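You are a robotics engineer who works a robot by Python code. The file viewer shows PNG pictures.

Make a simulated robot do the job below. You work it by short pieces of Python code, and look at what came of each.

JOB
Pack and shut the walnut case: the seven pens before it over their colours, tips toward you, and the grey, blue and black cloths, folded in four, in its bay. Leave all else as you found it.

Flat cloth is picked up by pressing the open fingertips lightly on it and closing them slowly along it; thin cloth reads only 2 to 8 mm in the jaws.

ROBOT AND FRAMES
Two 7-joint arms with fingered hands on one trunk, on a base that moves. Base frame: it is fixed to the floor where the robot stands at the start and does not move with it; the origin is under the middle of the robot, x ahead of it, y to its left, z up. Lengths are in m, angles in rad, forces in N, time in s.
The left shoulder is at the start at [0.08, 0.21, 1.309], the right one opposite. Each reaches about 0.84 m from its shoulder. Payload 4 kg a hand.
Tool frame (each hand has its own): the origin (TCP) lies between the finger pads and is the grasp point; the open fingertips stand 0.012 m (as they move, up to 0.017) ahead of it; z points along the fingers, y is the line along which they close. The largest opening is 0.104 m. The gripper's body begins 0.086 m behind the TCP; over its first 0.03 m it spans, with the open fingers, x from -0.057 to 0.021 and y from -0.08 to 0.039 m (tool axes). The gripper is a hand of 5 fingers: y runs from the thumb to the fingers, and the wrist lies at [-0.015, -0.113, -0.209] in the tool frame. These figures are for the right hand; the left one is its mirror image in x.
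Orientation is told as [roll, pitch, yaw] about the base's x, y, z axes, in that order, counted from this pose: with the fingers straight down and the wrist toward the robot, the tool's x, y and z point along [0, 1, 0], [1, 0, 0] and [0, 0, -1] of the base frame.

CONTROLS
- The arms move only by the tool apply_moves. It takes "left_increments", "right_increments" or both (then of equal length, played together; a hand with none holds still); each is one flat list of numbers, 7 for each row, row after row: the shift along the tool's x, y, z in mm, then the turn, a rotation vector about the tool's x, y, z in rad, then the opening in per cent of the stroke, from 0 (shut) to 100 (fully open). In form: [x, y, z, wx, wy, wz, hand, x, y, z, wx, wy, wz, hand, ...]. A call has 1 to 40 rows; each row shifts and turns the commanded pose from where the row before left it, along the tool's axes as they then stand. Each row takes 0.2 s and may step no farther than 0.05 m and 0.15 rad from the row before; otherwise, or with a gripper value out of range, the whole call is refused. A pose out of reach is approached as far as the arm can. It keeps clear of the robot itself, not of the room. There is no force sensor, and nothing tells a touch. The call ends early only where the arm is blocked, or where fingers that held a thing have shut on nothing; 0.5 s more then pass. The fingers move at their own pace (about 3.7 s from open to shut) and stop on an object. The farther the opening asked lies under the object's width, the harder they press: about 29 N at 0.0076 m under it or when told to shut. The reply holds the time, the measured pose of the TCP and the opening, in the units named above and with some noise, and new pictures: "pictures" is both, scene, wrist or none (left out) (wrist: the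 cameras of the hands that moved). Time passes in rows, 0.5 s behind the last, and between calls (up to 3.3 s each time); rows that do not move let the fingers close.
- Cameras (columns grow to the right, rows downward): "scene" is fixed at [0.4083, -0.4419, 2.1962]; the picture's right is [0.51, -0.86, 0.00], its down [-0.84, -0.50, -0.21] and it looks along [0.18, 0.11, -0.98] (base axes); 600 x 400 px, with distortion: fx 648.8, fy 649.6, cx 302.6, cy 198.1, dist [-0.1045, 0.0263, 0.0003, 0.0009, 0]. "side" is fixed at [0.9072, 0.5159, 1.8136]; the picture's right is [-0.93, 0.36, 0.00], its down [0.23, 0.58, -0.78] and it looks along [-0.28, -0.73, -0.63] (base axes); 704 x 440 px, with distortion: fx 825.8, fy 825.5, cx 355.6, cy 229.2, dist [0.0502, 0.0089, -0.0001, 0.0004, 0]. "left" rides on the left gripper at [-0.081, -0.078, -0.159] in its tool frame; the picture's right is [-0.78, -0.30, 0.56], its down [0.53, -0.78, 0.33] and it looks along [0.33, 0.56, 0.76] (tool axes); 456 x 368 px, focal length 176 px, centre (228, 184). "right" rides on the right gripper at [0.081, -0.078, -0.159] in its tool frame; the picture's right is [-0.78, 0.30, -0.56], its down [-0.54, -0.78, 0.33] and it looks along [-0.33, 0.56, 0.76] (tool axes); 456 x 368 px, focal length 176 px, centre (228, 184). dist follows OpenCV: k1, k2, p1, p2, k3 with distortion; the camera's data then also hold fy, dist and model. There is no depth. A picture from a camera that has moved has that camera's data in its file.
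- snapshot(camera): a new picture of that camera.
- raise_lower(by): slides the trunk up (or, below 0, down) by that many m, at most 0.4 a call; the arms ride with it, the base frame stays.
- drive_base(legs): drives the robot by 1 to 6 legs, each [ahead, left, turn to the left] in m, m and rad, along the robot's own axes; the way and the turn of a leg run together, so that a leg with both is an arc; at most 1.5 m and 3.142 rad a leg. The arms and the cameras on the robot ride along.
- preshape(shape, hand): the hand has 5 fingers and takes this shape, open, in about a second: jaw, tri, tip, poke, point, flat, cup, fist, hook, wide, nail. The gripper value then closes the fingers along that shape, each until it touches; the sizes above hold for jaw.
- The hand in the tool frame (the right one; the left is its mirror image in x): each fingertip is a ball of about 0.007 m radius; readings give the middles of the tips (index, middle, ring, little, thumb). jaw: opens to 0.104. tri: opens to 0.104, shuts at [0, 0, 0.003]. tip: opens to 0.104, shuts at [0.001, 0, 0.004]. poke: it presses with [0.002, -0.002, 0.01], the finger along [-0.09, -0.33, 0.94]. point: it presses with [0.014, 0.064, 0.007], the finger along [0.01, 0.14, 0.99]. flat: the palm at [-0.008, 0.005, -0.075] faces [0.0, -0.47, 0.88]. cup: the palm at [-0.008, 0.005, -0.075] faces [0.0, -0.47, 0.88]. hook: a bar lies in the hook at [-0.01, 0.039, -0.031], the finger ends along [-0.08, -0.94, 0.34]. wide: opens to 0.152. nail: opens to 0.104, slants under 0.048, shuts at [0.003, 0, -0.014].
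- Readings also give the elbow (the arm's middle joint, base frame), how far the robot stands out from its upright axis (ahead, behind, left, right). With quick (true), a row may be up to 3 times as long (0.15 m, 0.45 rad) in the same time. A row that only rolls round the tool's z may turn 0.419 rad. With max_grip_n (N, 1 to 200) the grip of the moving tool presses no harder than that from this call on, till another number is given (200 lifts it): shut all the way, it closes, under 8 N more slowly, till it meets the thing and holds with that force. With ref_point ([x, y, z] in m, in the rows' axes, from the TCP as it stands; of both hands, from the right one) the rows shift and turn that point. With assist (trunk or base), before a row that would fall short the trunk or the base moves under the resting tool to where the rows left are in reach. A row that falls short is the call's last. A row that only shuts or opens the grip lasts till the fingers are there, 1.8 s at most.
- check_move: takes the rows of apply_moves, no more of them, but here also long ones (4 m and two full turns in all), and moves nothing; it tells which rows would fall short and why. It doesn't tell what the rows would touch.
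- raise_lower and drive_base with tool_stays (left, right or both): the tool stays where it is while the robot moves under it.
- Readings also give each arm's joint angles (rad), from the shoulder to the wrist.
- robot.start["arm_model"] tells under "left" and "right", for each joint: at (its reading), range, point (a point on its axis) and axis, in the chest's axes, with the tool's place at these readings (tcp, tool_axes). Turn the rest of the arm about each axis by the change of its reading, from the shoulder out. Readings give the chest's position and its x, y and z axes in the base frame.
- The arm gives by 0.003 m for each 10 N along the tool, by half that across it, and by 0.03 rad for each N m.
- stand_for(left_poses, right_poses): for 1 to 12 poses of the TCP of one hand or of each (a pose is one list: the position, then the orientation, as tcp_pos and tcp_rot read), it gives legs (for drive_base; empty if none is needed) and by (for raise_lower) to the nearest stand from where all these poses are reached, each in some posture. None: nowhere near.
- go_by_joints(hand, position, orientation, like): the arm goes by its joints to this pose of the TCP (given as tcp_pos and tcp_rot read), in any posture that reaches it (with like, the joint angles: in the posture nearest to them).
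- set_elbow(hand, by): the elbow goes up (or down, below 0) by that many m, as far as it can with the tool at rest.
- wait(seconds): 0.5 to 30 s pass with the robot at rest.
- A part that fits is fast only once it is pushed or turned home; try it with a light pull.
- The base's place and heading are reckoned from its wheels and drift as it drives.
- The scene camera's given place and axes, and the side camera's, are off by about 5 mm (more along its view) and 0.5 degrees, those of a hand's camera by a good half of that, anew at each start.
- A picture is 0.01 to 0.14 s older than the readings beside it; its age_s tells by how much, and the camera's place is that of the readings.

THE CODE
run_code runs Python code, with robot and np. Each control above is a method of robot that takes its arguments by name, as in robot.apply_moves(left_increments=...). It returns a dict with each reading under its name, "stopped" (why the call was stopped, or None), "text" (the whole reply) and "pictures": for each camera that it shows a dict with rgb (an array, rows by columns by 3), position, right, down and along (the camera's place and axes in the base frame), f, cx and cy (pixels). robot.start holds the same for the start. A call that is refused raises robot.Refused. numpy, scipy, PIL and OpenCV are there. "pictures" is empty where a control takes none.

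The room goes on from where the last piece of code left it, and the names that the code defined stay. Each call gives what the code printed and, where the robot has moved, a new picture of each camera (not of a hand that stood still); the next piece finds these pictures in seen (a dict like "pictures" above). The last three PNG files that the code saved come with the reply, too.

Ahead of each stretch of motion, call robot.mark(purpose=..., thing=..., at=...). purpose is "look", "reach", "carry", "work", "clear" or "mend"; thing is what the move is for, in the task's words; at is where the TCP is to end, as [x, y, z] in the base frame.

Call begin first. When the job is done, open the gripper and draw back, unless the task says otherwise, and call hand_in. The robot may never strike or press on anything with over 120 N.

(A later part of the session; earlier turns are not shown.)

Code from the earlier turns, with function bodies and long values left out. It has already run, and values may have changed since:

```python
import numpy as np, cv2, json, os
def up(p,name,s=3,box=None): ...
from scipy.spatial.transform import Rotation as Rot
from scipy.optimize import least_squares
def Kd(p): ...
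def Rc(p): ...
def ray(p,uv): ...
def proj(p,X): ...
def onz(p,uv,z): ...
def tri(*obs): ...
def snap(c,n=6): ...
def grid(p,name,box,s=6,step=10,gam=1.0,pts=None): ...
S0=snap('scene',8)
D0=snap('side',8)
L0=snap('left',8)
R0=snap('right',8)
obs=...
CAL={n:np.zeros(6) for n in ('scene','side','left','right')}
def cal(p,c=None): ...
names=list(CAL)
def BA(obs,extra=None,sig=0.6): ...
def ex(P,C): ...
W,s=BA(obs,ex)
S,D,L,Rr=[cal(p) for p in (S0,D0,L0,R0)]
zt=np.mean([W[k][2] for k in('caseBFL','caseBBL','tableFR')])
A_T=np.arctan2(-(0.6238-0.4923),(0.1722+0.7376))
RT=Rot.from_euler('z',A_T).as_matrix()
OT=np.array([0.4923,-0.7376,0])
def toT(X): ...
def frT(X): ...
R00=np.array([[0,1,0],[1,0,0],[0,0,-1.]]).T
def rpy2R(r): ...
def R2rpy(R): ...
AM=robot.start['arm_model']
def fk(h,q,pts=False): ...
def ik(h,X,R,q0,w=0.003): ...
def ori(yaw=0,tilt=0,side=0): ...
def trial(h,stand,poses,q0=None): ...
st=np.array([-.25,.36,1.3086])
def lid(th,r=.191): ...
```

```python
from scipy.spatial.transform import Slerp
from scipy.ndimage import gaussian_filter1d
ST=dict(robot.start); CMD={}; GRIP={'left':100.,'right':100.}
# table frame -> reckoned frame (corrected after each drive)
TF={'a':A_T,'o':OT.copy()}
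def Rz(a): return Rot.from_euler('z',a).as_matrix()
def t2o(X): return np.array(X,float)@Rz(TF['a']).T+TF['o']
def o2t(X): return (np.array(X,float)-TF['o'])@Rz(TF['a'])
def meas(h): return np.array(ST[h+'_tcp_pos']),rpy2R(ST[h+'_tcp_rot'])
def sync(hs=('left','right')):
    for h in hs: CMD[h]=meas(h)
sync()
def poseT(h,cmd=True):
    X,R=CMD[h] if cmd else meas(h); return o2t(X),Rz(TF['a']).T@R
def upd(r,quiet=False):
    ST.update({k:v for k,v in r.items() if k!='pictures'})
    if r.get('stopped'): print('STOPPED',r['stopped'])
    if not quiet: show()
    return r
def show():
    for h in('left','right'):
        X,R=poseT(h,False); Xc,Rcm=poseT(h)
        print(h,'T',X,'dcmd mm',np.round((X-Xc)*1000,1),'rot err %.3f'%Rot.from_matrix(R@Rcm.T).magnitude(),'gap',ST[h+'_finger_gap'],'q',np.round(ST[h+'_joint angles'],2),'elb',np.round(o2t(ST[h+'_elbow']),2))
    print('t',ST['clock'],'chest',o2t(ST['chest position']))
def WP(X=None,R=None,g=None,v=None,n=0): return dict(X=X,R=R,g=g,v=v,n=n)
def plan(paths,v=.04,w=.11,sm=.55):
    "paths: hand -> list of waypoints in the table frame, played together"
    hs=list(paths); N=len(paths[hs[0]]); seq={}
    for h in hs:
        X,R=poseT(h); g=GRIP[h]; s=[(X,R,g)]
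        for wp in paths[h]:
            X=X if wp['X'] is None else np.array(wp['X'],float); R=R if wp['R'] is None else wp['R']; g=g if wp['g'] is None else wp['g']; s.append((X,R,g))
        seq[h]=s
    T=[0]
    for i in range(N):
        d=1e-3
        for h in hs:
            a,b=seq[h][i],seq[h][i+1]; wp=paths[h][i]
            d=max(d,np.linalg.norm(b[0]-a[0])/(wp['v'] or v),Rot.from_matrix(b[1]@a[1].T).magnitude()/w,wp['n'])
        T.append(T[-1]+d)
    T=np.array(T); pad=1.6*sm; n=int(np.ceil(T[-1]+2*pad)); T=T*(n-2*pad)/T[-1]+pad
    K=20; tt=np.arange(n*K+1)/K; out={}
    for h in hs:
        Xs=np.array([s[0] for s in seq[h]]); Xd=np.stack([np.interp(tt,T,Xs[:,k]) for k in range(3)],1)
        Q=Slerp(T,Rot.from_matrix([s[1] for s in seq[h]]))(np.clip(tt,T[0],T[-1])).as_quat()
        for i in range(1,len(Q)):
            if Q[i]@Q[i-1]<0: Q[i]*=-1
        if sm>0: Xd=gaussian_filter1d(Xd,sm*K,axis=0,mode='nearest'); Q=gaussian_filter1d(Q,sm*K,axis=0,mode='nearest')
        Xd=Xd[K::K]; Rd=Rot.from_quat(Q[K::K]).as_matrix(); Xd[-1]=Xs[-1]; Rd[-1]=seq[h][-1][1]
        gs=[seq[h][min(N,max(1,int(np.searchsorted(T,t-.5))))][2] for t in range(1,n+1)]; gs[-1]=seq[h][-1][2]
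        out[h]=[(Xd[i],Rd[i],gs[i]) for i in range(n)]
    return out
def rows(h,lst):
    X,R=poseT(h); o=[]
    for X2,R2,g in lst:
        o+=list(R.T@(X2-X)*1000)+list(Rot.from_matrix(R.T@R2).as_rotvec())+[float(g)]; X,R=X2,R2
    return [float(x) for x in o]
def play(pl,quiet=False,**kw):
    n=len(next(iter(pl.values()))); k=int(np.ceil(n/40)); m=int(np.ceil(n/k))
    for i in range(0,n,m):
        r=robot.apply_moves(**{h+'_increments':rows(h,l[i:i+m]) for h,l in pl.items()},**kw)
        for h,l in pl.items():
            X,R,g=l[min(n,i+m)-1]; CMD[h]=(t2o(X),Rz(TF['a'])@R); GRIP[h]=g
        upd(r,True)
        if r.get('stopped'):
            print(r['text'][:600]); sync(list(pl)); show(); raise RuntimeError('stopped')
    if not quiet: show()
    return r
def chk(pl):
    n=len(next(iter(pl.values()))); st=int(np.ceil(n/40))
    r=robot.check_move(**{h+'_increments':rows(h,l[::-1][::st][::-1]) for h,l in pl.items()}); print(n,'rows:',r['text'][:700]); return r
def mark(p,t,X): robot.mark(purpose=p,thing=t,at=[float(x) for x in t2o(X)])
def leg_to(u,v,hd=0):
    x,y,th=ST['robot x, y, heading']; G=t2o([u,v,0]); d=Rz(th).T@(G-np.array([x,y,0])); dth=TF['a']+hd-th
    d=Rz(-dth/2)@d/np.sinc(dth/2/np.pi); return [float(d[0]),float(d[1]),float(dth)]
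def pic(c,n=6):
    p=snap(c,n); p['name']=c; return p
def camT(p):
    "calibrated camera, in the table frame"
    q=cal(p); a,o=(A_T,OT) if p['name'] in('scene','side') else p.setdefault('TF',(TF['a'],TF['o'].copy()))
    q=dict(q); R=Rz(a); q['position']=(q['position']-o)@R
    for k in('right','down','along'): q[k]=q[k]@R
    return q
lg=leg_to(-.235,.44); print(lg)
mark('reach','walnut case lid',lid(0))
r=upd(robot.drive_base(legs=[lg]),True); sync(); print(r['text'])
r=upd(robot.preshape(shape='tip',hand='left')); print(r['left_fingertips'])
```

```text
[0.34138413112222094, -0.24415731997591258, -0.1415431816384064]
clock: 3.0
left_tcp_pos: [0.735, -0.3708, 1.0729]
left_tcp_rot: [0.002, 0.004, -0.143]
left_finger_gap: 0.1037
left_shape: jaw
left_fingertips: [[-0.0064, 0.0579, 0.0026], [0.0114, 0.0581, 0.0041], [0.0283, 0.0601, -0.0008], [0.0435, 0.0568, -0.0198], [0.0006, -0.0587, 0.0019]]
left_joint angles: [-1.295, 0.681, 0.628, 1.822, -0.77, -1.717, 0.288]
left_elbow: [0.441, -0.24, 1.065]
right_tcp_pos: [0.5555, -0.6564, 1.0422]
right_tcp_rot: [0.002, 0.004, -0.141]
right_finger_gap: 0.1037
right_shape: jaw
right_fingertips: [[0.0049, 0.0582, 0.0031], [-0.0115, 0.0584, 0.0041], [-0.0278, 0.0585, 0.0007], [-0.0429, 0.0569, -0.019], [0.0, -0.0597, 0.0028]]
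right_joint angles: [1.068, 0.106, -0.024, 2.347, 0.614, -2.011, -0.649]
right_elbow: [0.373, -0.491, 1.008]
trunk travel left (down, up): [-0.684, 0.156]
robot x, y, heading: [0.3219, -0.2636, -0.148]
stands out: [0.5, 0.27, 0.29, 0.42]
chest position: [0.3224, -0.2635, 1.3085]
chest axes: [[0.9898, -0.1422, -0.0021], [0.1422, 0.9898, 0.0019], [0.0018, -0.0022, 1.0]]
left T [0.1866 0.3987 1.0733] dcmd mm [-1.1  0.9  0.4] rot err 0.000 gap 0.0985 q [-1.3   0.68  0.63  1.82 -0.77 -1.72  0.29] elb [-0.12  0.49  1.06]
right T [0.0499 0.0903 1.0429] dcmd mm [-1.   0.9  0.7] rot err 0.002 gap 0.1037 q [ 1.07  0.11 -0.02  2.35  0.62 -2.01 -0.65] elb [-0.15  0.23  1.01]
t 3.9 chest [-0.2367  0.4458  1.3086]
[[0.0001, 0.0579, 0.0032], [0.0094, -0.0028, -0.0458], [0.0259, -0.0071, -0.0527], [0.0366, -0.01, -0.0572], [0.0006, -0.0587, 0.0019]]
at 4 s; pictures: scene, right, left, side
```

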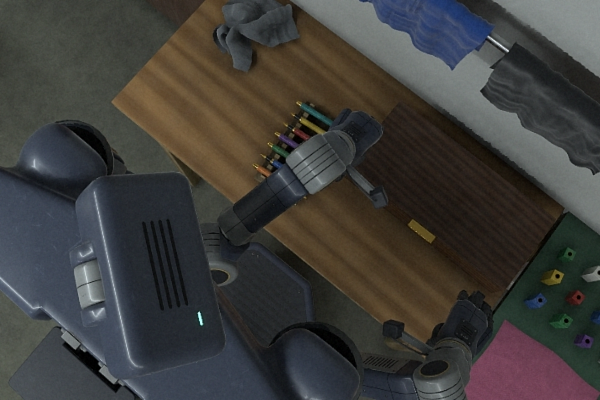

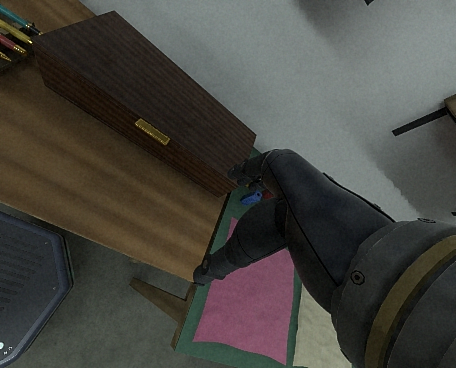

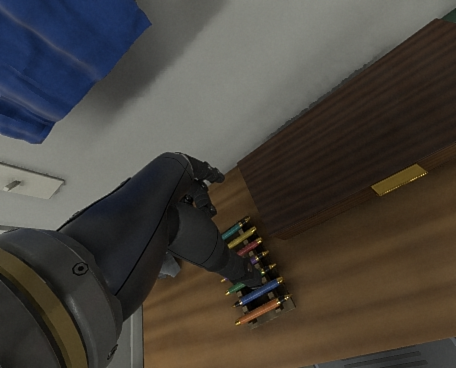

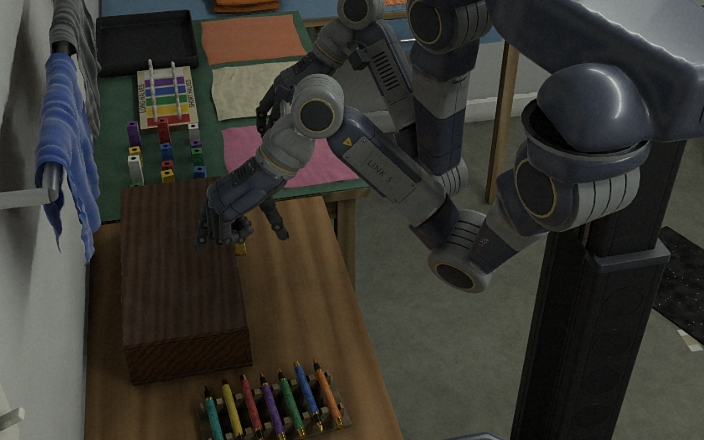

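```python
L1=pic('left',8); R1=pic('right',8)
WT={k:toT(v) for k,v in W.items()}
pts=np.array(list(WT.values()))
grid(camT(R1),'a.png',(0,0,280,220),6,10,.55,pts)
grid(camT(L1),'b.png',(200,140,456,340),6,10,.55,pts)
grid(camT(L1),'c.png',(0,0,456,200),4,10,.55,pts)
```

```text
at 4 s; pictures: a.png, b.png, c.png
```

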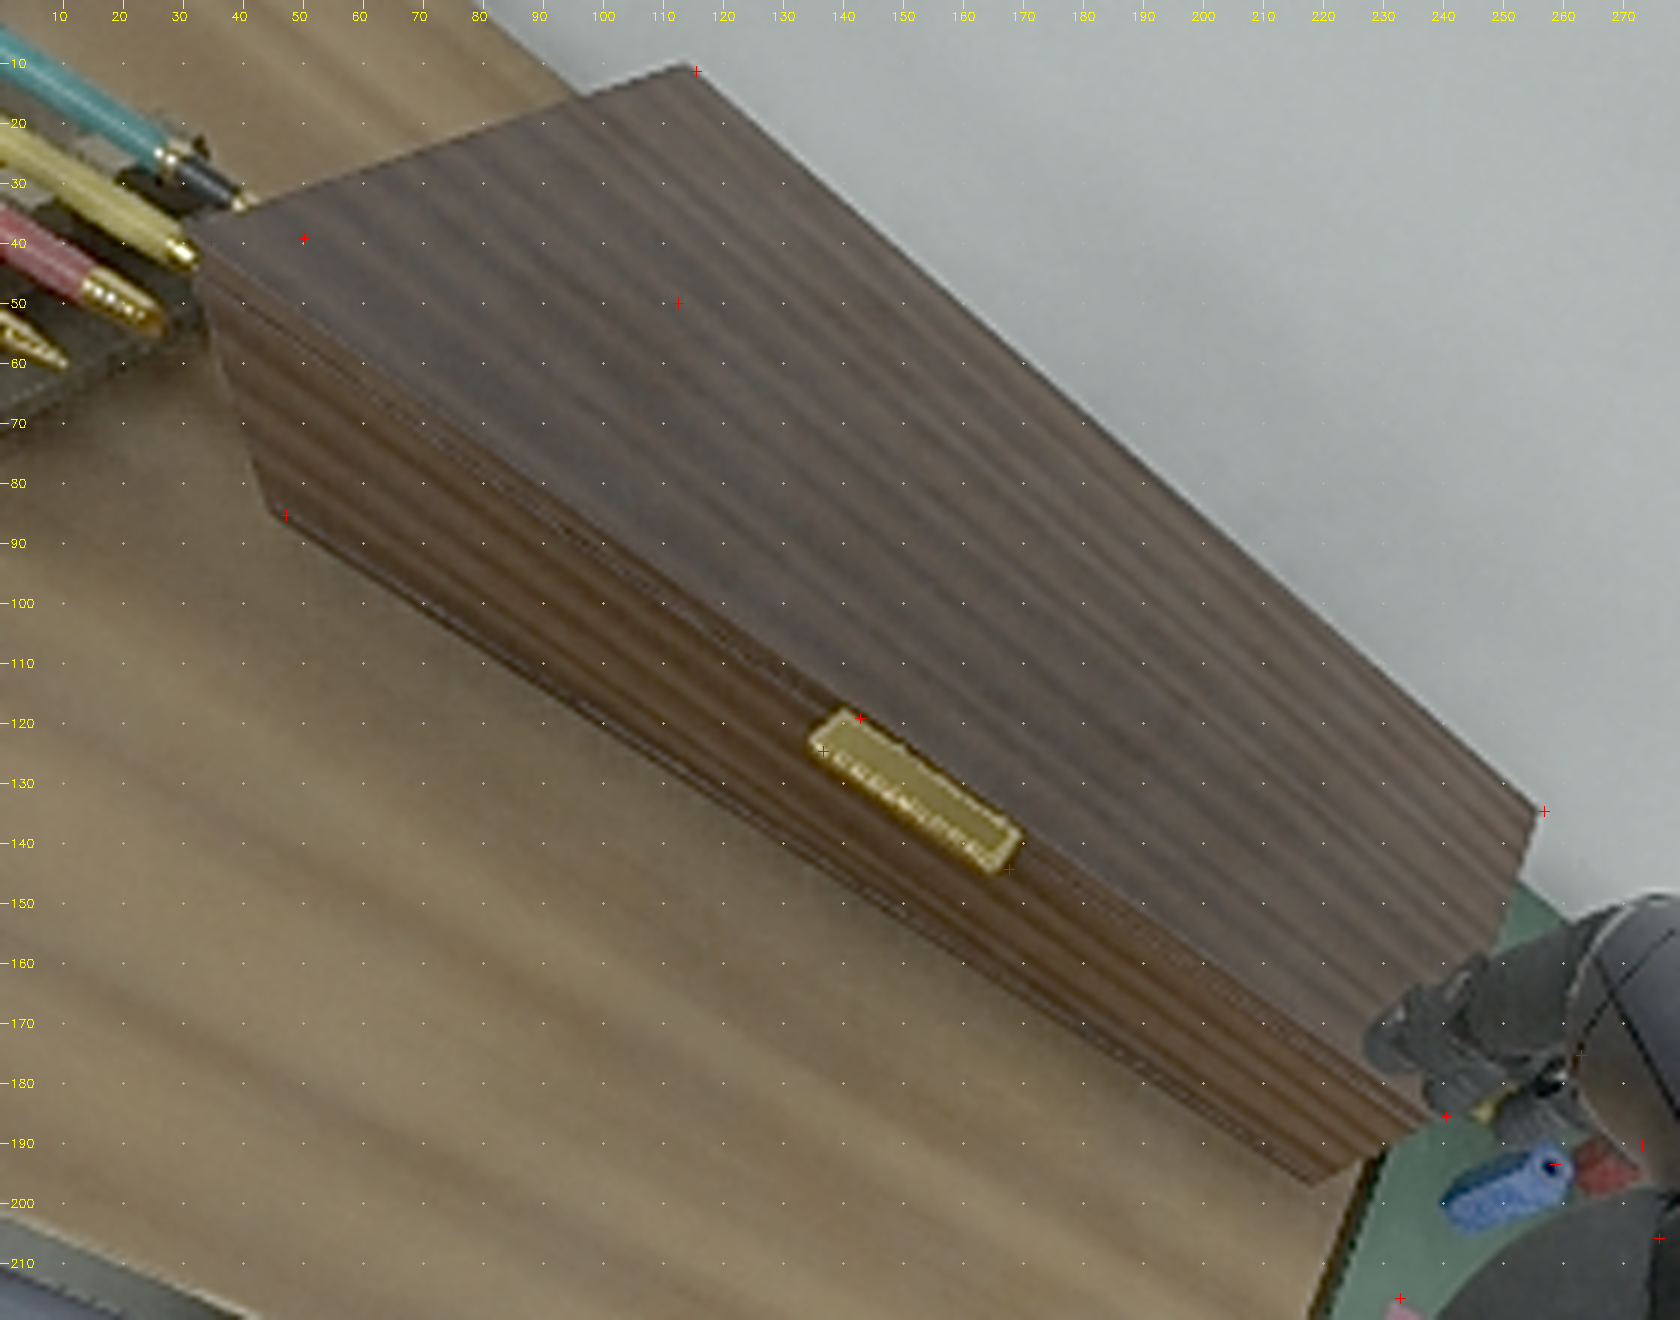

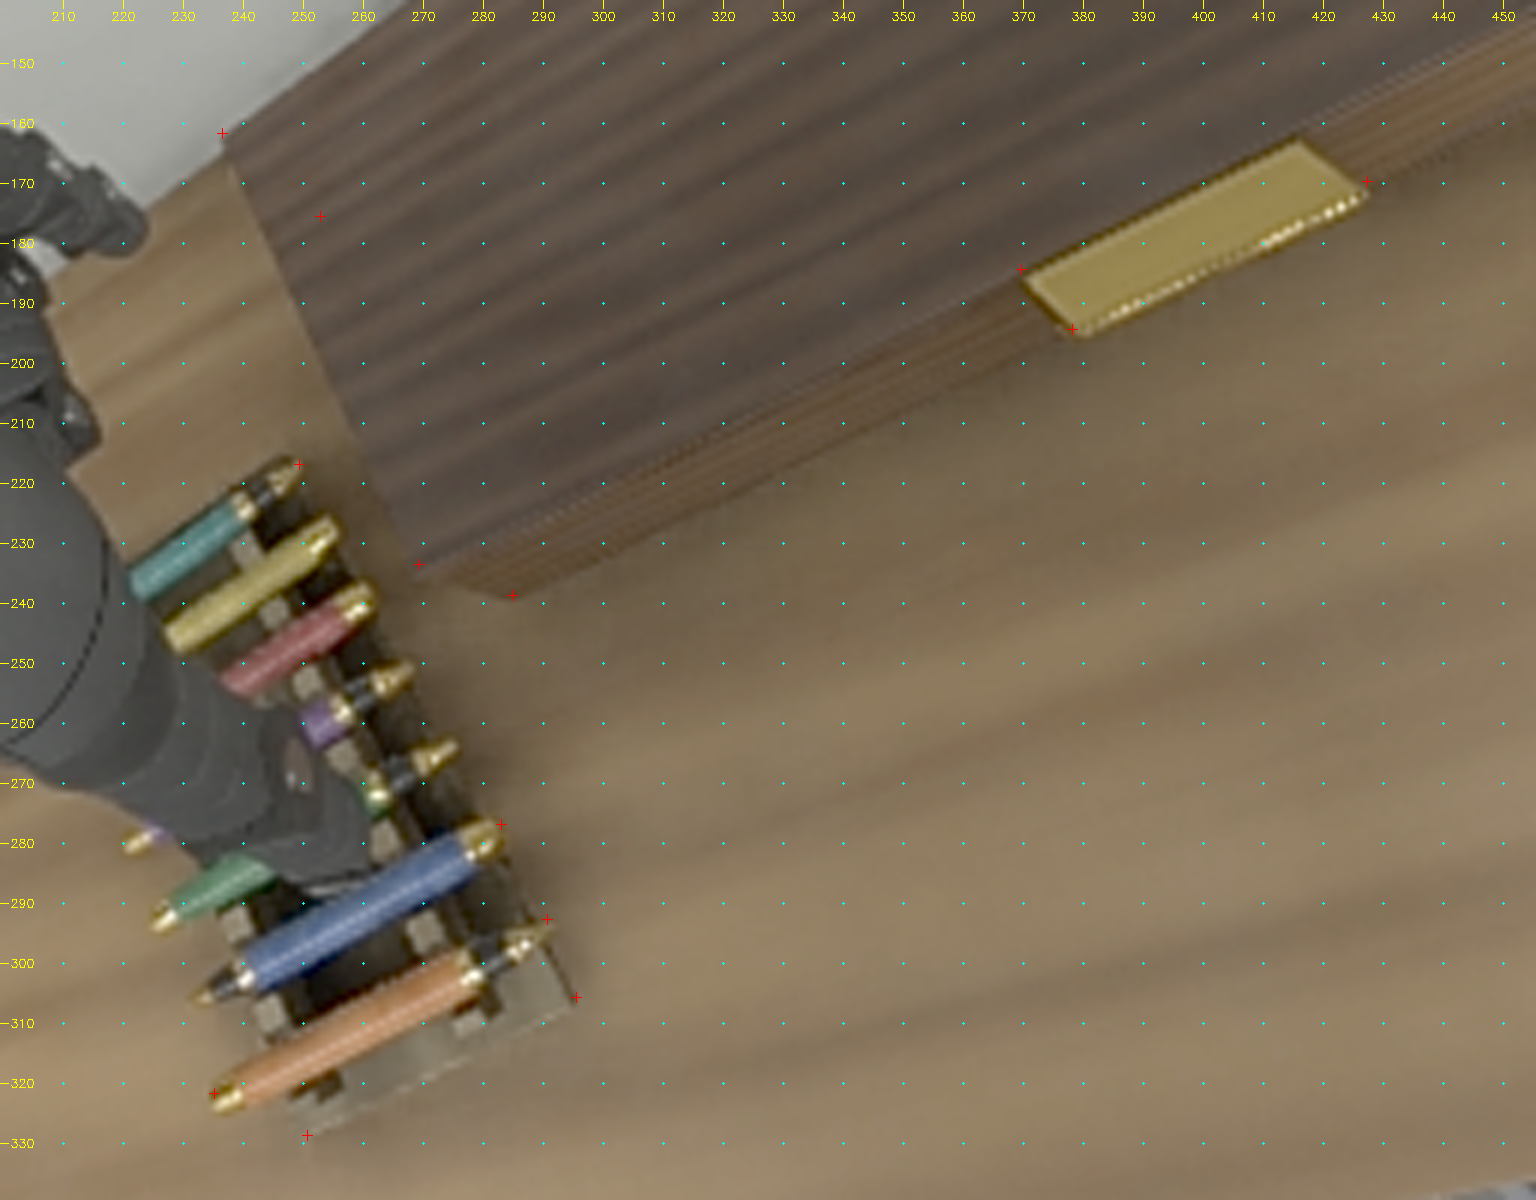

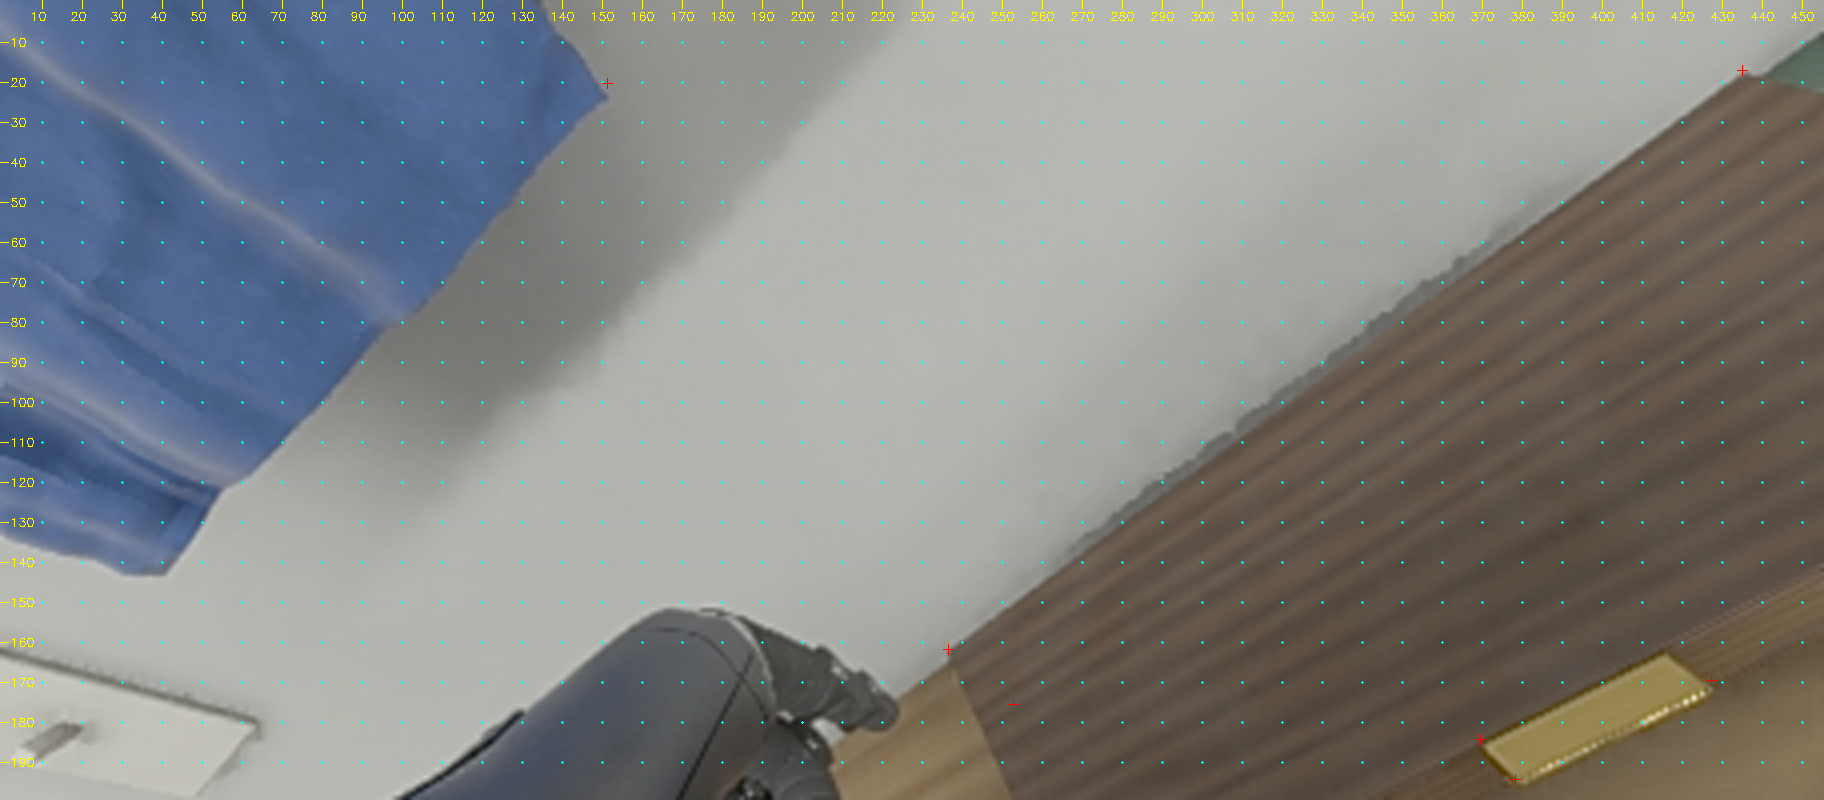

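```python
STAND={0:np.array([A_T,OT[0],OT[1]]),1:np.array([A_T,OT[0],OT[1]])}; CUR=[1]
for p in(S0,D0,L0,R0): p['st']=0
L1['st']=R1['st']=1
def pic(c,n=6):
    p=snap(c,n); p['name']=c; p['st']=0 if c in('scene','side') else CUR[0]; return p
def camT(p,c=None,s=None):
    q=cal(p,c); s=STAND[p['st']] if s is None else s; R=Rz(s[0]); q['position']=(q['position']-np.array([s[1],s[2],0]))@R
    for k in('right','down','along'): q[k]=q[k]@R
    return q
def triT(*o): return tri(*[(camT(p),uv) for p,uv in o])
def setTF():
    s=STAND[CUR[0]]; TF['a']=s[0]; TF['o']=np.array([s[1],s[2],0])
def pj(q,X):
    Xc=np.array([q['right'],q['down'],q['along']])@(X-q['position']); x,y=Xc[:2]/Xc[2]
    if 'dist' in q:
        k1,k2,p1,p2,_=q['dist']; r2=x*x+y*y; f=1+k1*r2+k2*r2*r2
        x,y=x*f+2*p1*x*y+p2*(r2+2*x*x),y*f+p1*(r2+2*y*y)+2*p2*x*y
    return np.array([q['f']*x+q['cx'],q.get('fy',q['f'])*y+q['cy']])
def BA2(obs,extra=None,sig=0.6):
    keys=list(obs); sts=[k for k in STAND if k>0]; n0=24+3*len(sts)
    x0=np.concatenate([CAL[n] for n in names]+[STAND[k] for k in sts]+[triT(*obs[k])[0] for k in keys])
    def f(x):
        C={n:x[6*i:6*i+6] for i,n in enumerate(names)}; Sd={0:STAND[0],**{k:x[24+3*i:27+3*i] for i,k in enumerate(sts)}}; r=[]; cache={}
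        Pn={k:x[n0+3*j:n0+3+3*j] for j,k in enumerate(keys)}
        for k in keys:
            for p,uv in obs[k]:
                if id(p) not in cache: cache[id(p)]=camT(p,C[p['name']],Sd[p['st']])
                r+=list((pj(cache[id(p)],Pn[k])-uv)/(sig if p['name'] in('scene','side') else sig*1.3))
        for n in names: r+=list(C[n]/((1 if n in('scene','side') else .55)*np.array([.004,.004,.008,.006,.006,.006])))
        for k in sts: r+=list((Sd[k]-STAND[0])/.05)
        if extra: r+=extra(Pn,C)
        return np.array(r)
    s=least_squares(f,x0,loss='soft_l1',x_scale=.01,max_nfev=25)
    for i,n in enumerate(names): CAL[n]=s.x[6*i:6*i+6]
    for i,k in enumerate(sts): STAND[k]=s.x[24+3*i:27+3*i]
    setTF(); print('cost',s.cost,CAL,{k:v-STAND[0] for k,v in STAND.items()})
    return {k:s.x[n0+3*j:n0+3+3*j] for j,k in enumerate(keys)}
def add(k,*o): obs.setdefault(k,[]).extend(o)
add('caseTBL',(R1,(113.8,10)),(L1,(236.3,163.5))); add('caseTFL',(R1,(29.5,37.7)),(L1,(269,235)))
add('caseBFL',(R1,(44.5,84.7)),(L1,(285.3,239.8))); add('caseTBR',(R1,(256,134.3)),(L1,(435.3,18)))
add('caseBFR',(R1,(218.3,197.5)),(S0,(492,293)))
add('tabFL',(R1,(134.5,123)),(L1,(378.7,195.3))); add('tabFR',(R1,(165,144.3)),(L1,(427.5,171.5))); add('tabBL',(R1,(140.3,117.5)),(L1,(369.8,186.3)))
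add('tabBR',(R1,(169.8,138.3)),(L1,(416,162.5)),(S0,(435.2,237)))
add('hole_b',(R1,(257.8,194))); add('rackFR',(L1,(295.5,306.7))); add('rackFL',(L1,(250.7,329)))
add('orangeTip',(L1,(291.3,293.7))); add('orangeEnd',(L1,(235.2,324))); add('blueEnd',(L1,(282.5,278))); add('blueR',(L1,(151.3,23.5)))
WT=BA2(obs,ex)
for k in WT: print(k,WT[k],[tuple(np.round(pj(camT(p),WT[k])-uv,1)) for p,uv in obs[k]][-2:])
def onplane(q,uv,ax,val):
    r=ray(q,uv); o=q['position']; return o+r*(val-o[ax])/r[ax]
print('switch',onplane(camT(L1),(65,180),0,.445),onplane(camT(L1),(10,185),0,.435))
print('blueL',triT((L1,(41,143)),(D0,(85,265))))
print('rail',onplane(camT(S0),(497,43),0,.385), onplane(camT(D0),(60,47),1,.32))
show()
```

```text
cost 18.104446107016017 {'scene': array([ 0.0001,  0.0014,  0.0057,  0.0056, -0.0059,  0.0035]), 'side': array([-0.0012,  0.0026,  0.0003,  0.0011, -0.0008,  0.0038]), 'left': array([-0.0015,  0.0007,  0.0022,  0.0005,  0.0009, -0.0012]), 'right': array([ 0.0022,  0.0008, -0.0014, -0.0013, -0.0038, -0.0004])} {0: array([0., 0., 0.]), 1: array([-0.0006, -0.0016,  0.0023])}
caseTFL [0.1927 0.4154 0.9252] [(np.float64(0.5), np.float64(-0.3)), (np.float64(0.1), np.float64(0.3))]
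caseTBL [0.3732 0.4151 0.9247] [(np.float64(-0.3), np.float64(-0.1)), (np.float64(0.2), np.float64(-0.8))]
caseBFL [0.1919 0.4147 0.8377] [(np.float64(-0.1), np.float64(-0.0)), (np.float64(-0.3), np.float64(0.0))]
caseBBL [0.3729 0.4154 0.8378] [(np.float64(-0.1), np.float64(-0.1)), (np.float64(0.1), np.float64(0.8))]
caseTFR [0.1934 0.0175 0.925 ] [(np.float64(-0.4), np.float64(0.3)), (np.float64(-0.5), np.float64(-0.1))]
caseTBR [0.3735 0.0184 0.9252] [(np.float64(0.2), np.float64(0.3)), (np.float64(-0.2), np.float64(-0.0))]
tabFL [0.1743 0.2466 0.9208] [(np.float64(-0.2), np.float64(0.7)), (np.float64(-0.4), np.float64(0.3))]
tabFR [0.1741 0.1877 0.9238] [(np.float64(0.5), np.float64(-0.2)), (np.float64(-0.0), np.float64(0.1))]
tabBL [0.1913 0.2464 0.9209] [(np.float64(-0.1), np.float64(0.7)), (np.float64(-0.3), np.float64(-0.3))]
tableFR [0.0001 0.0005 0.8367] [(np.float64(-0.2), np.float64(-0.2)), (np.float64(-0.0), np.float64(-0.5))]
pinkBL [ 0.1656 -0.0369  0.8373] [(np.float64(0.0), np.float64(-0.0)), (np.float64(0.1), np.float64(0.0))]
blueR [0.3639 0.3524 1.1934] [(np.float64(-0.1), np.float64(-0.1)), (np.float64(0.1), np.float64(-0.1))]
blackL [0.3614 0.2951 1.1993] [(np.float64(0.1), np.float64(0.1)), (np.float64(-0.1), np.float64(-0.2))]
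blackR [0.3602 0.0703 1.2096] [(np.float64(-0.1), np.float64(-0.1)), (np.float64(0.2), np.float64(0.4))]
orangeTip [0.0999 0.4441 0.8595] [(np.float64(1.5), np.float64(-1.3)), (np.float64(-0.2), np.float64(0.2))]
orangeEnd [0.0859 0.578  0.8604] [(np.float64(0.0), np.float64(0.6)), (np.float64(-0.0), np.float64(-0.8))]
tealTip [0.2652 0.4623 0.8618] [(np.float64(0.1), np.float64(0.1)), (np.float64(-0.3), np.float64(-0.2))]
blueEnd [0.1273 0.4457 0.8621] [(np.float64(-0.2), np.float64(-0.1)), (np.float64(0.3), np.float64(0.2))]
rackFR [0.0785 0.4535 0.8378] [(np.float64(-0.6), np.float64(0.2)), (np.float64(0.0), np.float64(0.1))]
rackFL [0.0662 0.5608 0.8378] [(np.float64(-0.1), np.float64(-0.1)), (np.float64(0.1), np.float64(0.6))]
hole_y [ 0.2909 -0.0558  0.8968] [(np.float64(0.1), np.float64(-0.1)), (np.float64(0.1), np.float64(0.0))]
hole_b [ 0.229  -0.0563  0.8963] [(np.float64(-0.0), np.float64(0.0)), (np.float64(0.0), np.float64(-0.1))]
hole_r [ 0.2906 -0.122   0.8742] [(np.float64(0.2), np.float64(-0.2)), (np.float64(0.2), np.float64(0.1))]
hole_g [ 0.2291 -0.1215  0.8969] [(np.float64(0.1), np.float64(-0.1)), (np.float64(0.1), np.float64(0.0))]
greyCorner [0.38   0.6924 0.8401] [(np.float64(0.4), np.float64(-0.2)), (np.float64(0.1), np.float64(0.1))]
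caseBFR [0.1935 0.0163 0.8334] [(np.float64(-0.0), np.float64(-0.1)), (np.float64(0.0), np.float64(0.0))]
tabBR [0.1903 0.1879 0.9239] [(np.float64(0.1), np.float64(0.1)), (np.float64(0.1), np.float64(-0.2))]
switch [0.445  0.7286 1.1394] [0.435  0.7763 1.2072]
blueL (array([0.3665, 0.5692, 1.2104]), [array([0., 0.]), array([-0., -0.])])
rail [0.385  0.3168 1.3108] [0.3733 0.32   1.3497]
left T [0.1882 0.3968 1.0733] dcmd mm [-1.1  0.9  0.4] rot err 0.000 gap 0.0985 q [-1.3   0.68  0.63  1.82 -0.77 -1.72  0.29] elb [-0.12  0.48  1.06]
right T [0.0517 0.0883 1.0429] dcmd mm [-1.   0.9  0.7] rot err 0.002 gap 0.1037 q [ 1.07  0.11 -0.02  2.35  0.62 -2.01 -0.65] elb [-0.15  0.22  1.01]
t 3.9 chest [-0.2351  0.4437  1.3086]
at 4 s; pictures: none, as the robot has not moved
```

```python
HU,HZ,TV=.3735,.918,.217
def lidp(th,r=.1915,h=.0025):
    t=np.radians(th); return np.array([HU-r*np.cos(t)+h*np.sin(t),TV,HZ+r*np.sin(t)+h*np.cos(t)])
def tcp_for(P,R,off=(0,0,.006)): return np.array(P)-R@np.array(off)
Rg=ori(-90,45)
pre=tcp_for(lidp(0),Rg,(0,0,.036))
pl=plan({'left':[WP([.14,.25,1.0],ori(-70,35),74),WP(pre,Rg,74,v=.03)]})
chk(pl)
mark('reach','walnut case lid',pre)
r=play(pl); print(r['left_fingertips'])
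L2=pic('left'); R2=pic('right'); D2=pic('side')
def tips(h):
    X,R=poseT(h,False); return X+np.array(ST[h+'_fingertips'])@R.T
pts=np.vstack([tips('left')[[0,4]],[WT[k] for k in('tabFL','tabFR','tabBL','tabBR')]])
grid(camT(L2),'a.png',(150,120,330,290),7,10,.55,pts)
grid(camT(R2),'b.png',(60,40,240,190),7,10,.55,pts)
grid(camT(D2),'c.png',(190,170,340,300),7,10,.55,pts)
```

```text
18 rows: every row is in reach
left fingertips at the last pose, as now bent (base frame): [[0.668, -0.599, 0.945], [0.65, -0.534, 0.986], [0.657, -0.531, 1.002], [0.663, -0.53, 1.013], [0.686, -0.483, 0.945]]
left T [0.1554 0.2196 0.9463] dcmd mm [-1.1  2.6  0.3] rot err 0.004 gap 0.0762 q [-1.3   0.34  0.3   1.47 -0.3  -0.84 -0.79] elb [-0.14  0.58  1.02]
right T [0.0518 0.0882 1.0427] dcmd mm [-0.9  0.8  0.5] rot err 0.002 gap 0.1037 q [ 1.07  0.11 -0.02  2.35  0.61 -2.01 -0.65] elb [-0.15  0.22  1.01]
t 8.5 chest [-0.2352  0.4435  1.3085]
[[-0.0002, 0.046, 0.0036], [0.0092, -0.0036, -0.0471], [0.0254, -0.0071, -0.0548], [0.037, -0.0087, -0.0616], [-0.0001, -0.0458, 0.0031]]
at 9 s; pictures: scene, left, side, a.png, b.png, c.png
```

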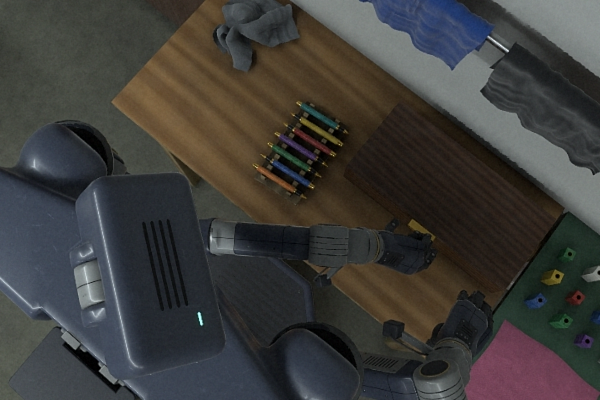

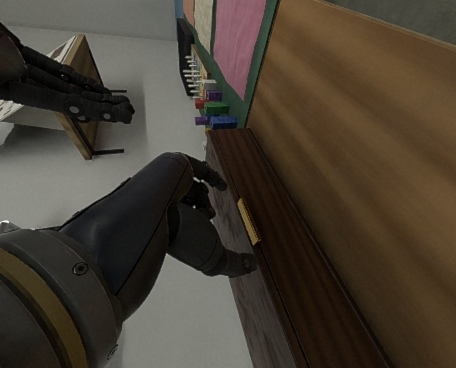

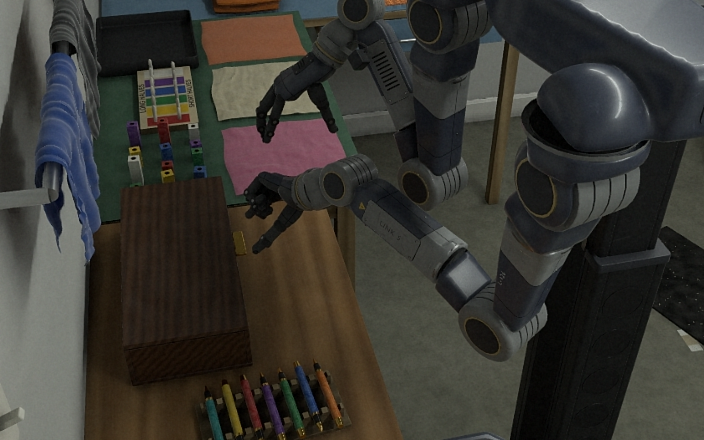

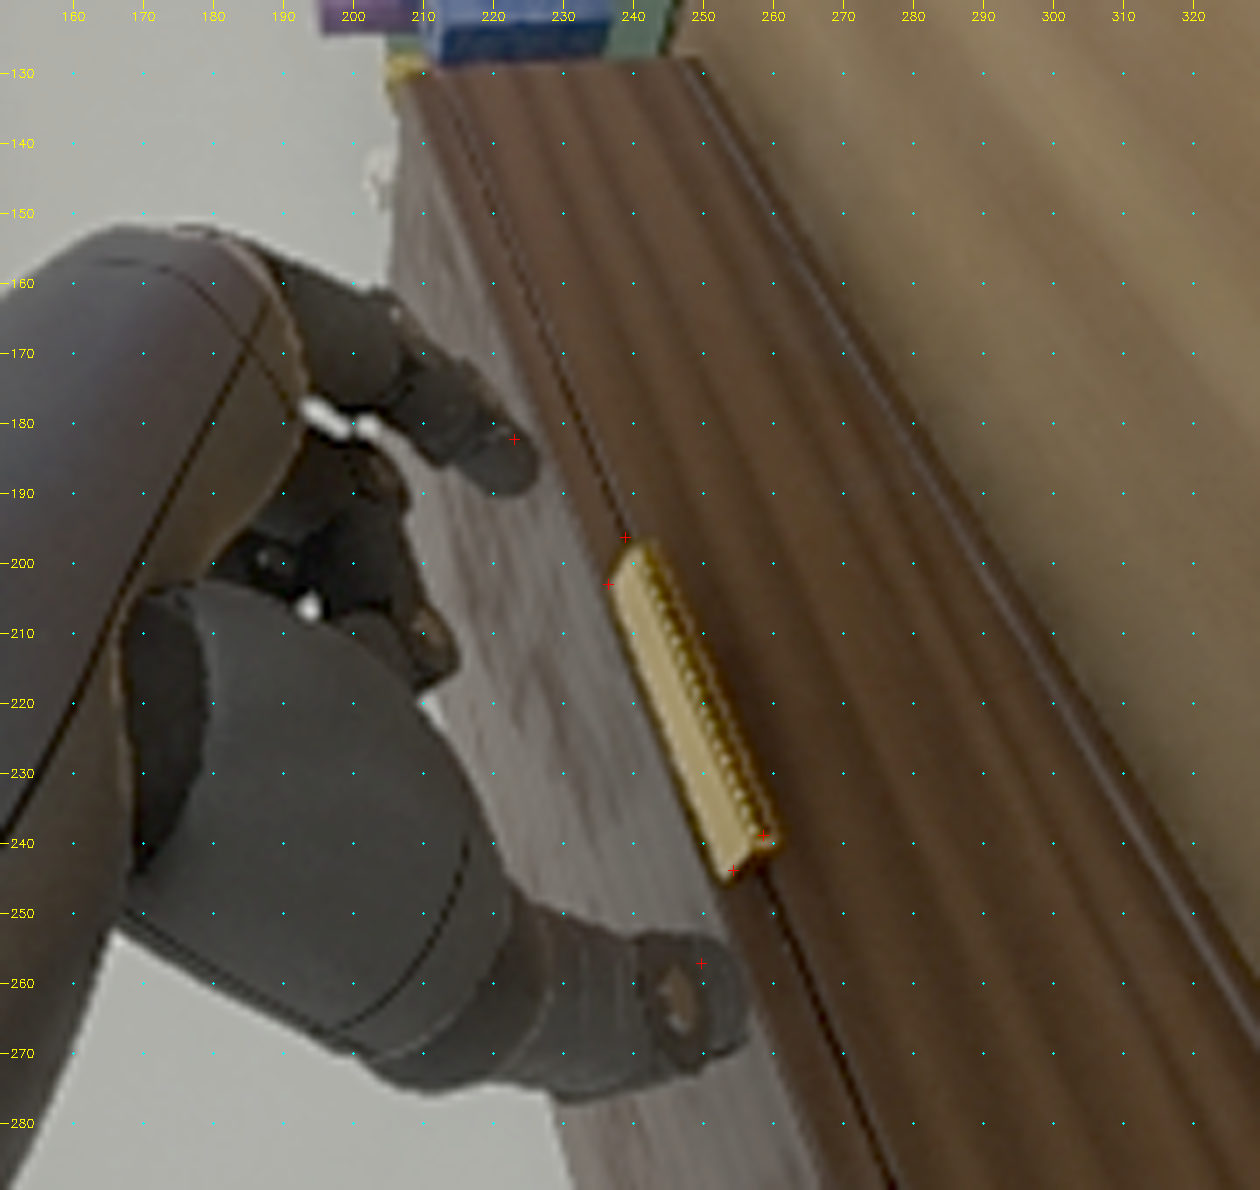

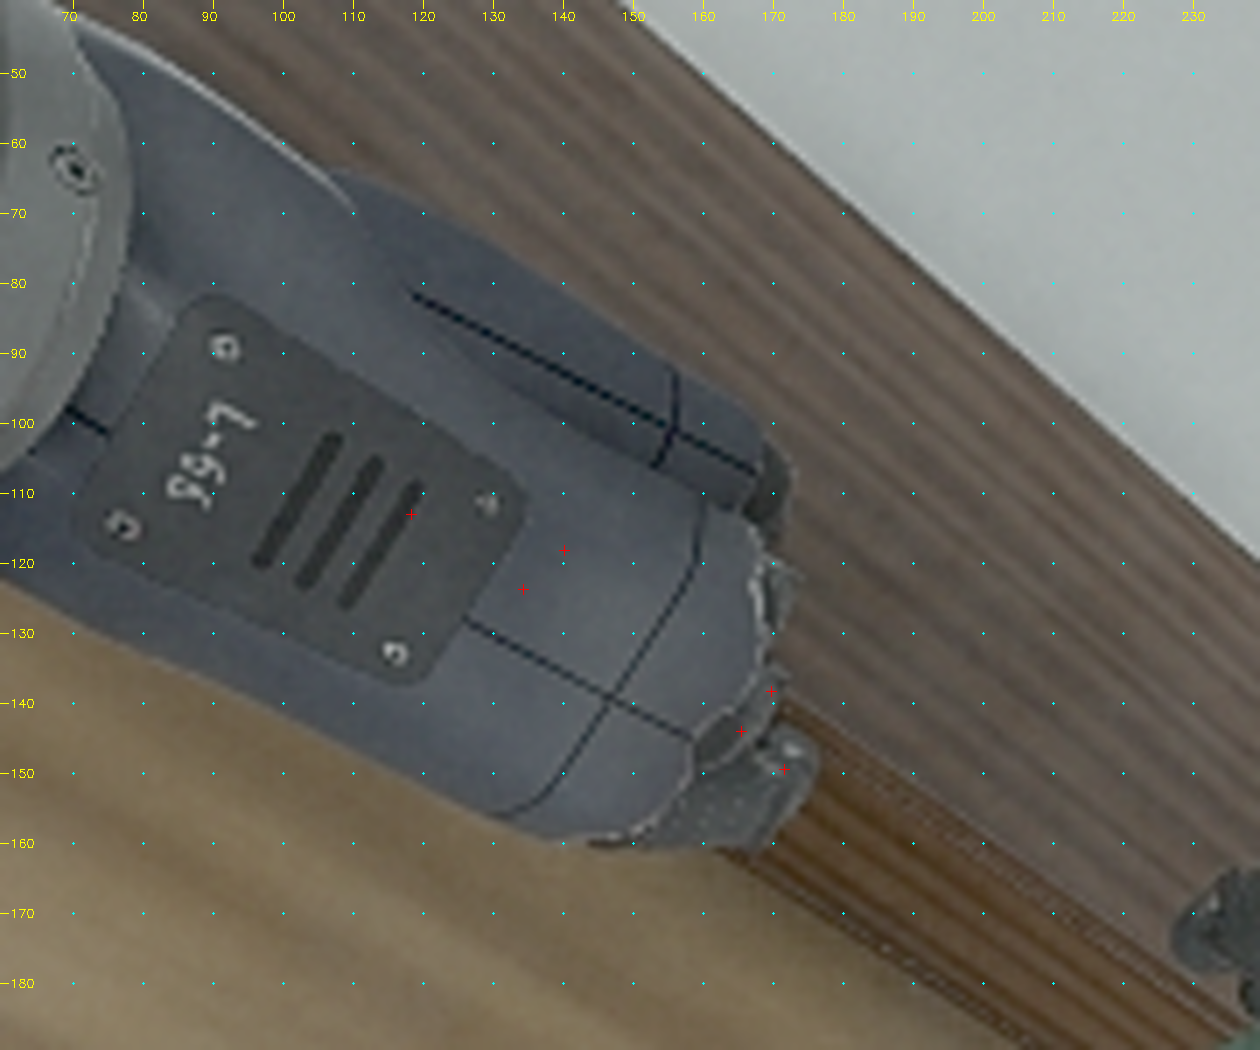

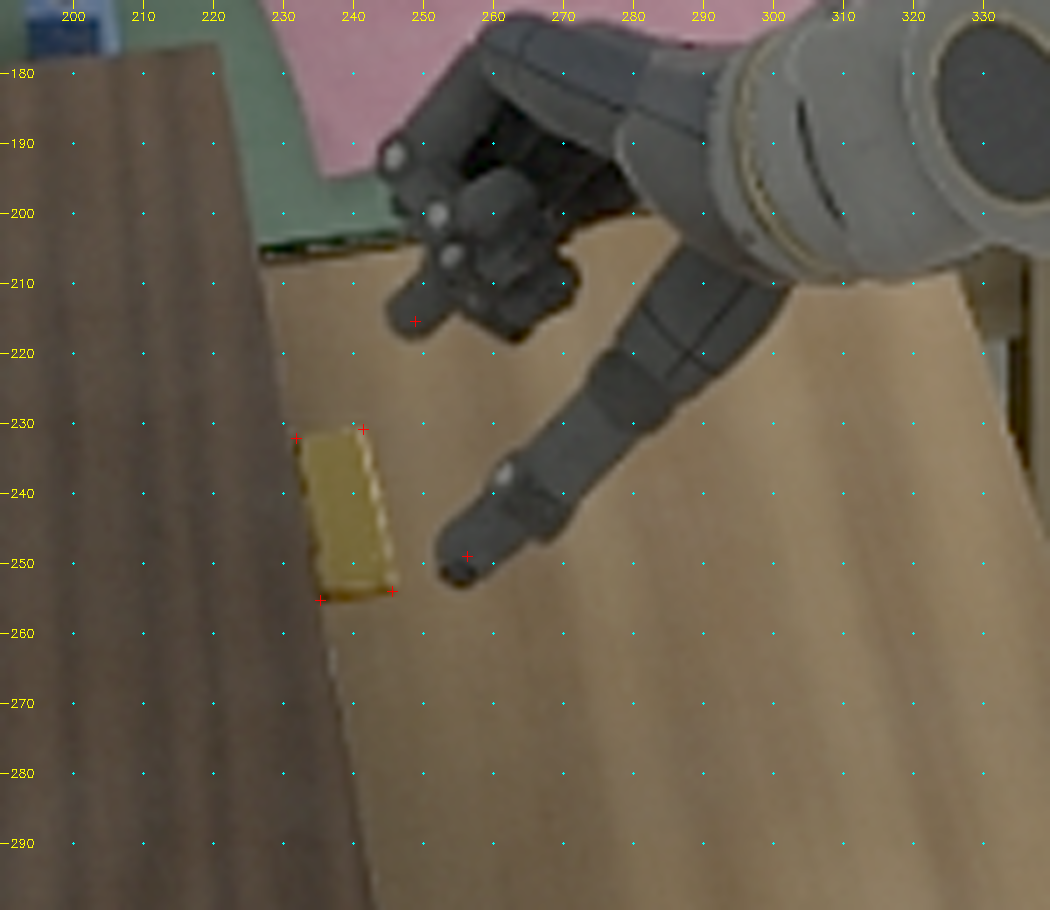

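```python
rs=[robot.snapshot(camera='left') for i in range(6)]
print(rs[0].keys()); print(rs[0]['text'])
for r in rs: p=r['pictures']['left']; print(p['position'],p['along'],p['right'],r.get('left_tcp_pos'),r.get('left_tcp_rot'),r.get('robot x, y, heading'))
X,R=meas('left'); p=rs[0]['pictures']['left']; print(R.T@(p['position']-X),Rc(p)@R)
print(ST['left_tcp_pos'],ST['left_tcp_rot'])
```

```text
dict_keys(['stopped', 'text', 'taken', 'pictures'])
taken
[ 0.5206 -0.4382  1.003 ] [ 0.689  -0.6581 -0.3035] [-0.1135  0.3157 -0.942 ] None None None
[ 0.5206 -0.4382  1.003 ] [ 0.689  -0.6581 -0.3035] [-0.1135  0.3157 -0.942 ] None None None
[ 0.5206 -0.4382  1.003 ] [ 0.689  -0.6581 -0.3035] [-0.1135  0.3157 -0.942 ] None None None
[ 0.5206 -0.4382  1.003 ] [ 0.689  -0.6581 -0.3035] [-0.1135  0.3157 -0.942 ] None None None
[ 0.5206 -0.4382  1.003 ] [ 0.689  -0.6581 -0.3035] [-0.1135  0.3157 -0.942 ] None None None
[ 0.5206 -0.4382  1.003 ] [ 0.689  -0.6581 -0.3035] [-0.1135  0.3157 -0.942 ] None None None
[-0.0793 -0.0793 -0.1589] [[-0.7766 -0.2947  0.5568]
 [ 0.5335 -0.7778  0.3325]
 [ 0.3351  0.5552  0.7612]]
[0.6761, -0.5403, 0.9463] [0.784, 0.002, -1.712]
at 9 s; pictures: none, as the robot has not moved
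```

```python
def orth(M):
    u,s,vt=np.linalg.svd(np.array(M,float)); return u@vt
MC={'left':orth([[-.776,-.297,.556],[.535,-.777,.3315],[.334,.555,.762]]),'right':orth([[-.776,.297,-.556],[-.535,-.777,.3315],[-.334,.555,.762]])}
OC={'left':np.array([-.081,-.078,-.159]),'right':np.array([.081,-.078,-.159])}
def toolof(p):
    h=p['name']; R=Rc(p).T@MC[h]; return np.array(p['position'])-R@OC[h],R
MEAS={}
def meas(h):
    if MEAS.get(h,(None,))[0]!=ST['clock']:
        p=robot.snapshot(camera=h)['pictures'][h]; p['name']=h; MEAS[h]=(ST['clock'],toolof(p))
    return MEAS[h][1]
show()
TIPOBS=[(L2,(0,.046,.0036),(221.7,185.5)),(L2,(0,-.046,.003),(248,261.5))]
def ex2(P,C):
    r=ex(P,C)
    for p,t,uv in TIPOBS:
        X,R=toolof(p); r+=list((pj(cal(p,C[p['name']]),X+R@np.array(t))-uv)/1.0)
    return r
obs['tabFL']=obs['tabFL'][2:]+[(L2,(258,240.5))]; obs['tabBL']=obs['tabBL'][2:]+[(L2,(252.5,245.5))]
add('tabFR',(L2,(240.5,196.7))); add('tabBR',(L2,(236.5,203.5))); add('caseBFR',(L2,(249.5,127.7))); add('caseTFR',(L2,(207,131)))
WT=BA2(obs,ex2)
for k in WT:
    if k[:3] in('tab','cas'): print(k,WT[k],[list(np.round(pj(camT(p),WT[k])-uv,1)) for p,uv in obs[k]][-1:])
sync(); show()
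```

```text
left T [0.1568 0.2209 0.9477] dcmd mm [0.2 3.9 1.7] rot err 0.004 gap 0.0762 q [-1.3   0.34  0.3   1.47 -0.3  -0.84 -0.79] elb [-0.14  0.58  1.02]
right T [0.0533 0.0885 1.0434] dcmd mm [0.6 1.1 1.2] rot err 0.004 gap 0.1037 q [ 1.07  0.11 -0.02  2.35  0.61 -2.01 -0.65] elb [-0.15  0.22  1.01]
t 8.5 chest [-0.2352  0.4435  1.3085]
cost 17.468452039362706 {'scene': array([ 0.0012,  0.0017,  0.0045,  0.0045, -0.007 ,  0.0038]), 'side': array([-0.0017,  0.0035, -0.0009,  0.0016,  0.0008,  0.0023]), 'left': array([-0.0011, -0.0005,  0.0035,  0.0002,  0.0009, -0.0014]), 'right': array([ 0.0025,  0.0005,  0.    , -0.0007, -0.0042, -0.0007])} {0: array([0., 0., 0.]), 1: array([-0.0005, -0.0027,  0.0033])}
caseTFL [0.1958 0.4146 0.9233] [[np.float64(0.0), np.float64(0.3)]]
caseTBL [0.3768 0.4141 0.9228] [[np.float64(0.1), np.float64(-0.7)]]
caseBFL [0.1951 0.4139 0.8353] [[np.float64(-0.4), np.float64(0.0)]]
caseBBL [0.3767 0.4143 0.8354] [[np.float64(0.1), np.float64(0.8)]]
caseTFR [0.1968 0.0158 0.9232] [[np.float64(0.3), np.float64(-0.5)]]
caseTBR [0.3771 0.016  0.9233] [[np.float64(-0.2), np.float64(0.1)]]
tabFL [0.1771 0.2452 0.9209] [[np.float64(-0.2), np.float64(-0.2)]]
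tabFR [0.1772 0.1857 0.9208] [[np.float64(-0.4), np.float64(0.2)]]
tabBL [0.1932 0.2451 0.9225] [[np.float64(0.1), np.float64(0.0)]]
tableFR [ 0.0029 -0.0016  0.834 ] [[np.float64(0.0), np.float64(-0.6)]]
caseBFR [0.1963 0.0145 0.8328] [[np.float64(0.1), np.float64(-0.1)]]
tabBR [0.1932 0.1862 0.9225] [[np.float64(0.1), np.float64(0.3)]]
left T [0.158  0.2201 0.9477] dcmd mm [0. 0. 0.] rot err 0.000 gap 0.0762 q [-1.3   0.34  0.3   1.47 -0.3  -0.84 -0.79] elb [-0.14  0.57  1.02]
right T [0.0546 0.0877 1.0434] dcmd mm [0. 0. 0.] rot err 0.000 gap 0.1037 q [ 1.07  0.11 -0.02  2.35  0.61 -2.01 -0.65] elb [-0.15  0.22  1.01]
t 8.5 chest [-0.2339  0.4427  1.3085]
at 9 s; pictures: none, as the robot has not moved
```

```python
ZT=.835; HU,HZ,TV=.377,.916,.2156
def lidp(th,r=.192,h=.0028):
    t=np.radians(th); return np.array([HU-r*np.cos(t)+h*np.sin(t),TV,HZ+r*np.sin(t)+h*np.cos(t)])
def grip(g,n=1,**kw):
    return play({h:[(*poseT(h),v)]*n for h,v in g.items()},**kw)
G=tcp_for(lidp(0),Rg,(0,0,.004))
mark('reach','walnut case lid',G)
play(plan({'left':[WP(G,Rg,68,v=.015)]}),quiet=True)
r=grip({'left':45},max_grip_n=18); print(r['left_fingertips'])
L3=pic('left',3); grid(camT(L3),'a.png',(150,120,330,290),6,10,.55,tips('left')[[0,4]])
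```

```text
left T [0.182  0.2147 0.922 ] dcmd mm [-0.2 -0.9  0.4] rot err 0.008 gap 0.0528 q [-1.24  0.37  0.3   1.35 -0.26 -0.73 -0.84] elb [-0.13  0.57  1.02]
right T [0.0546 0.0877 1.0434] dcmd mm [ 0. -0.  0.] rot err 0.000 gap 0.1037 q [ 1.07  0.11 -0.02  2.35  0.61 -2.01 -0.65] elb [-0.15  0.22  1.01]
t 11.3 chest [-0.2338  0.4427  1.3085]
[[-0.0004, 0.0336, 0.0038], [0.0085, -0.0034, -0.0534], [0.0247, -0.0073, -0.0608], [0.0365, -0.0065, -0.0663], [0.0003, -0.036, 0.0028]]
at 11 s; pictures: scene, left, side, a.png
```

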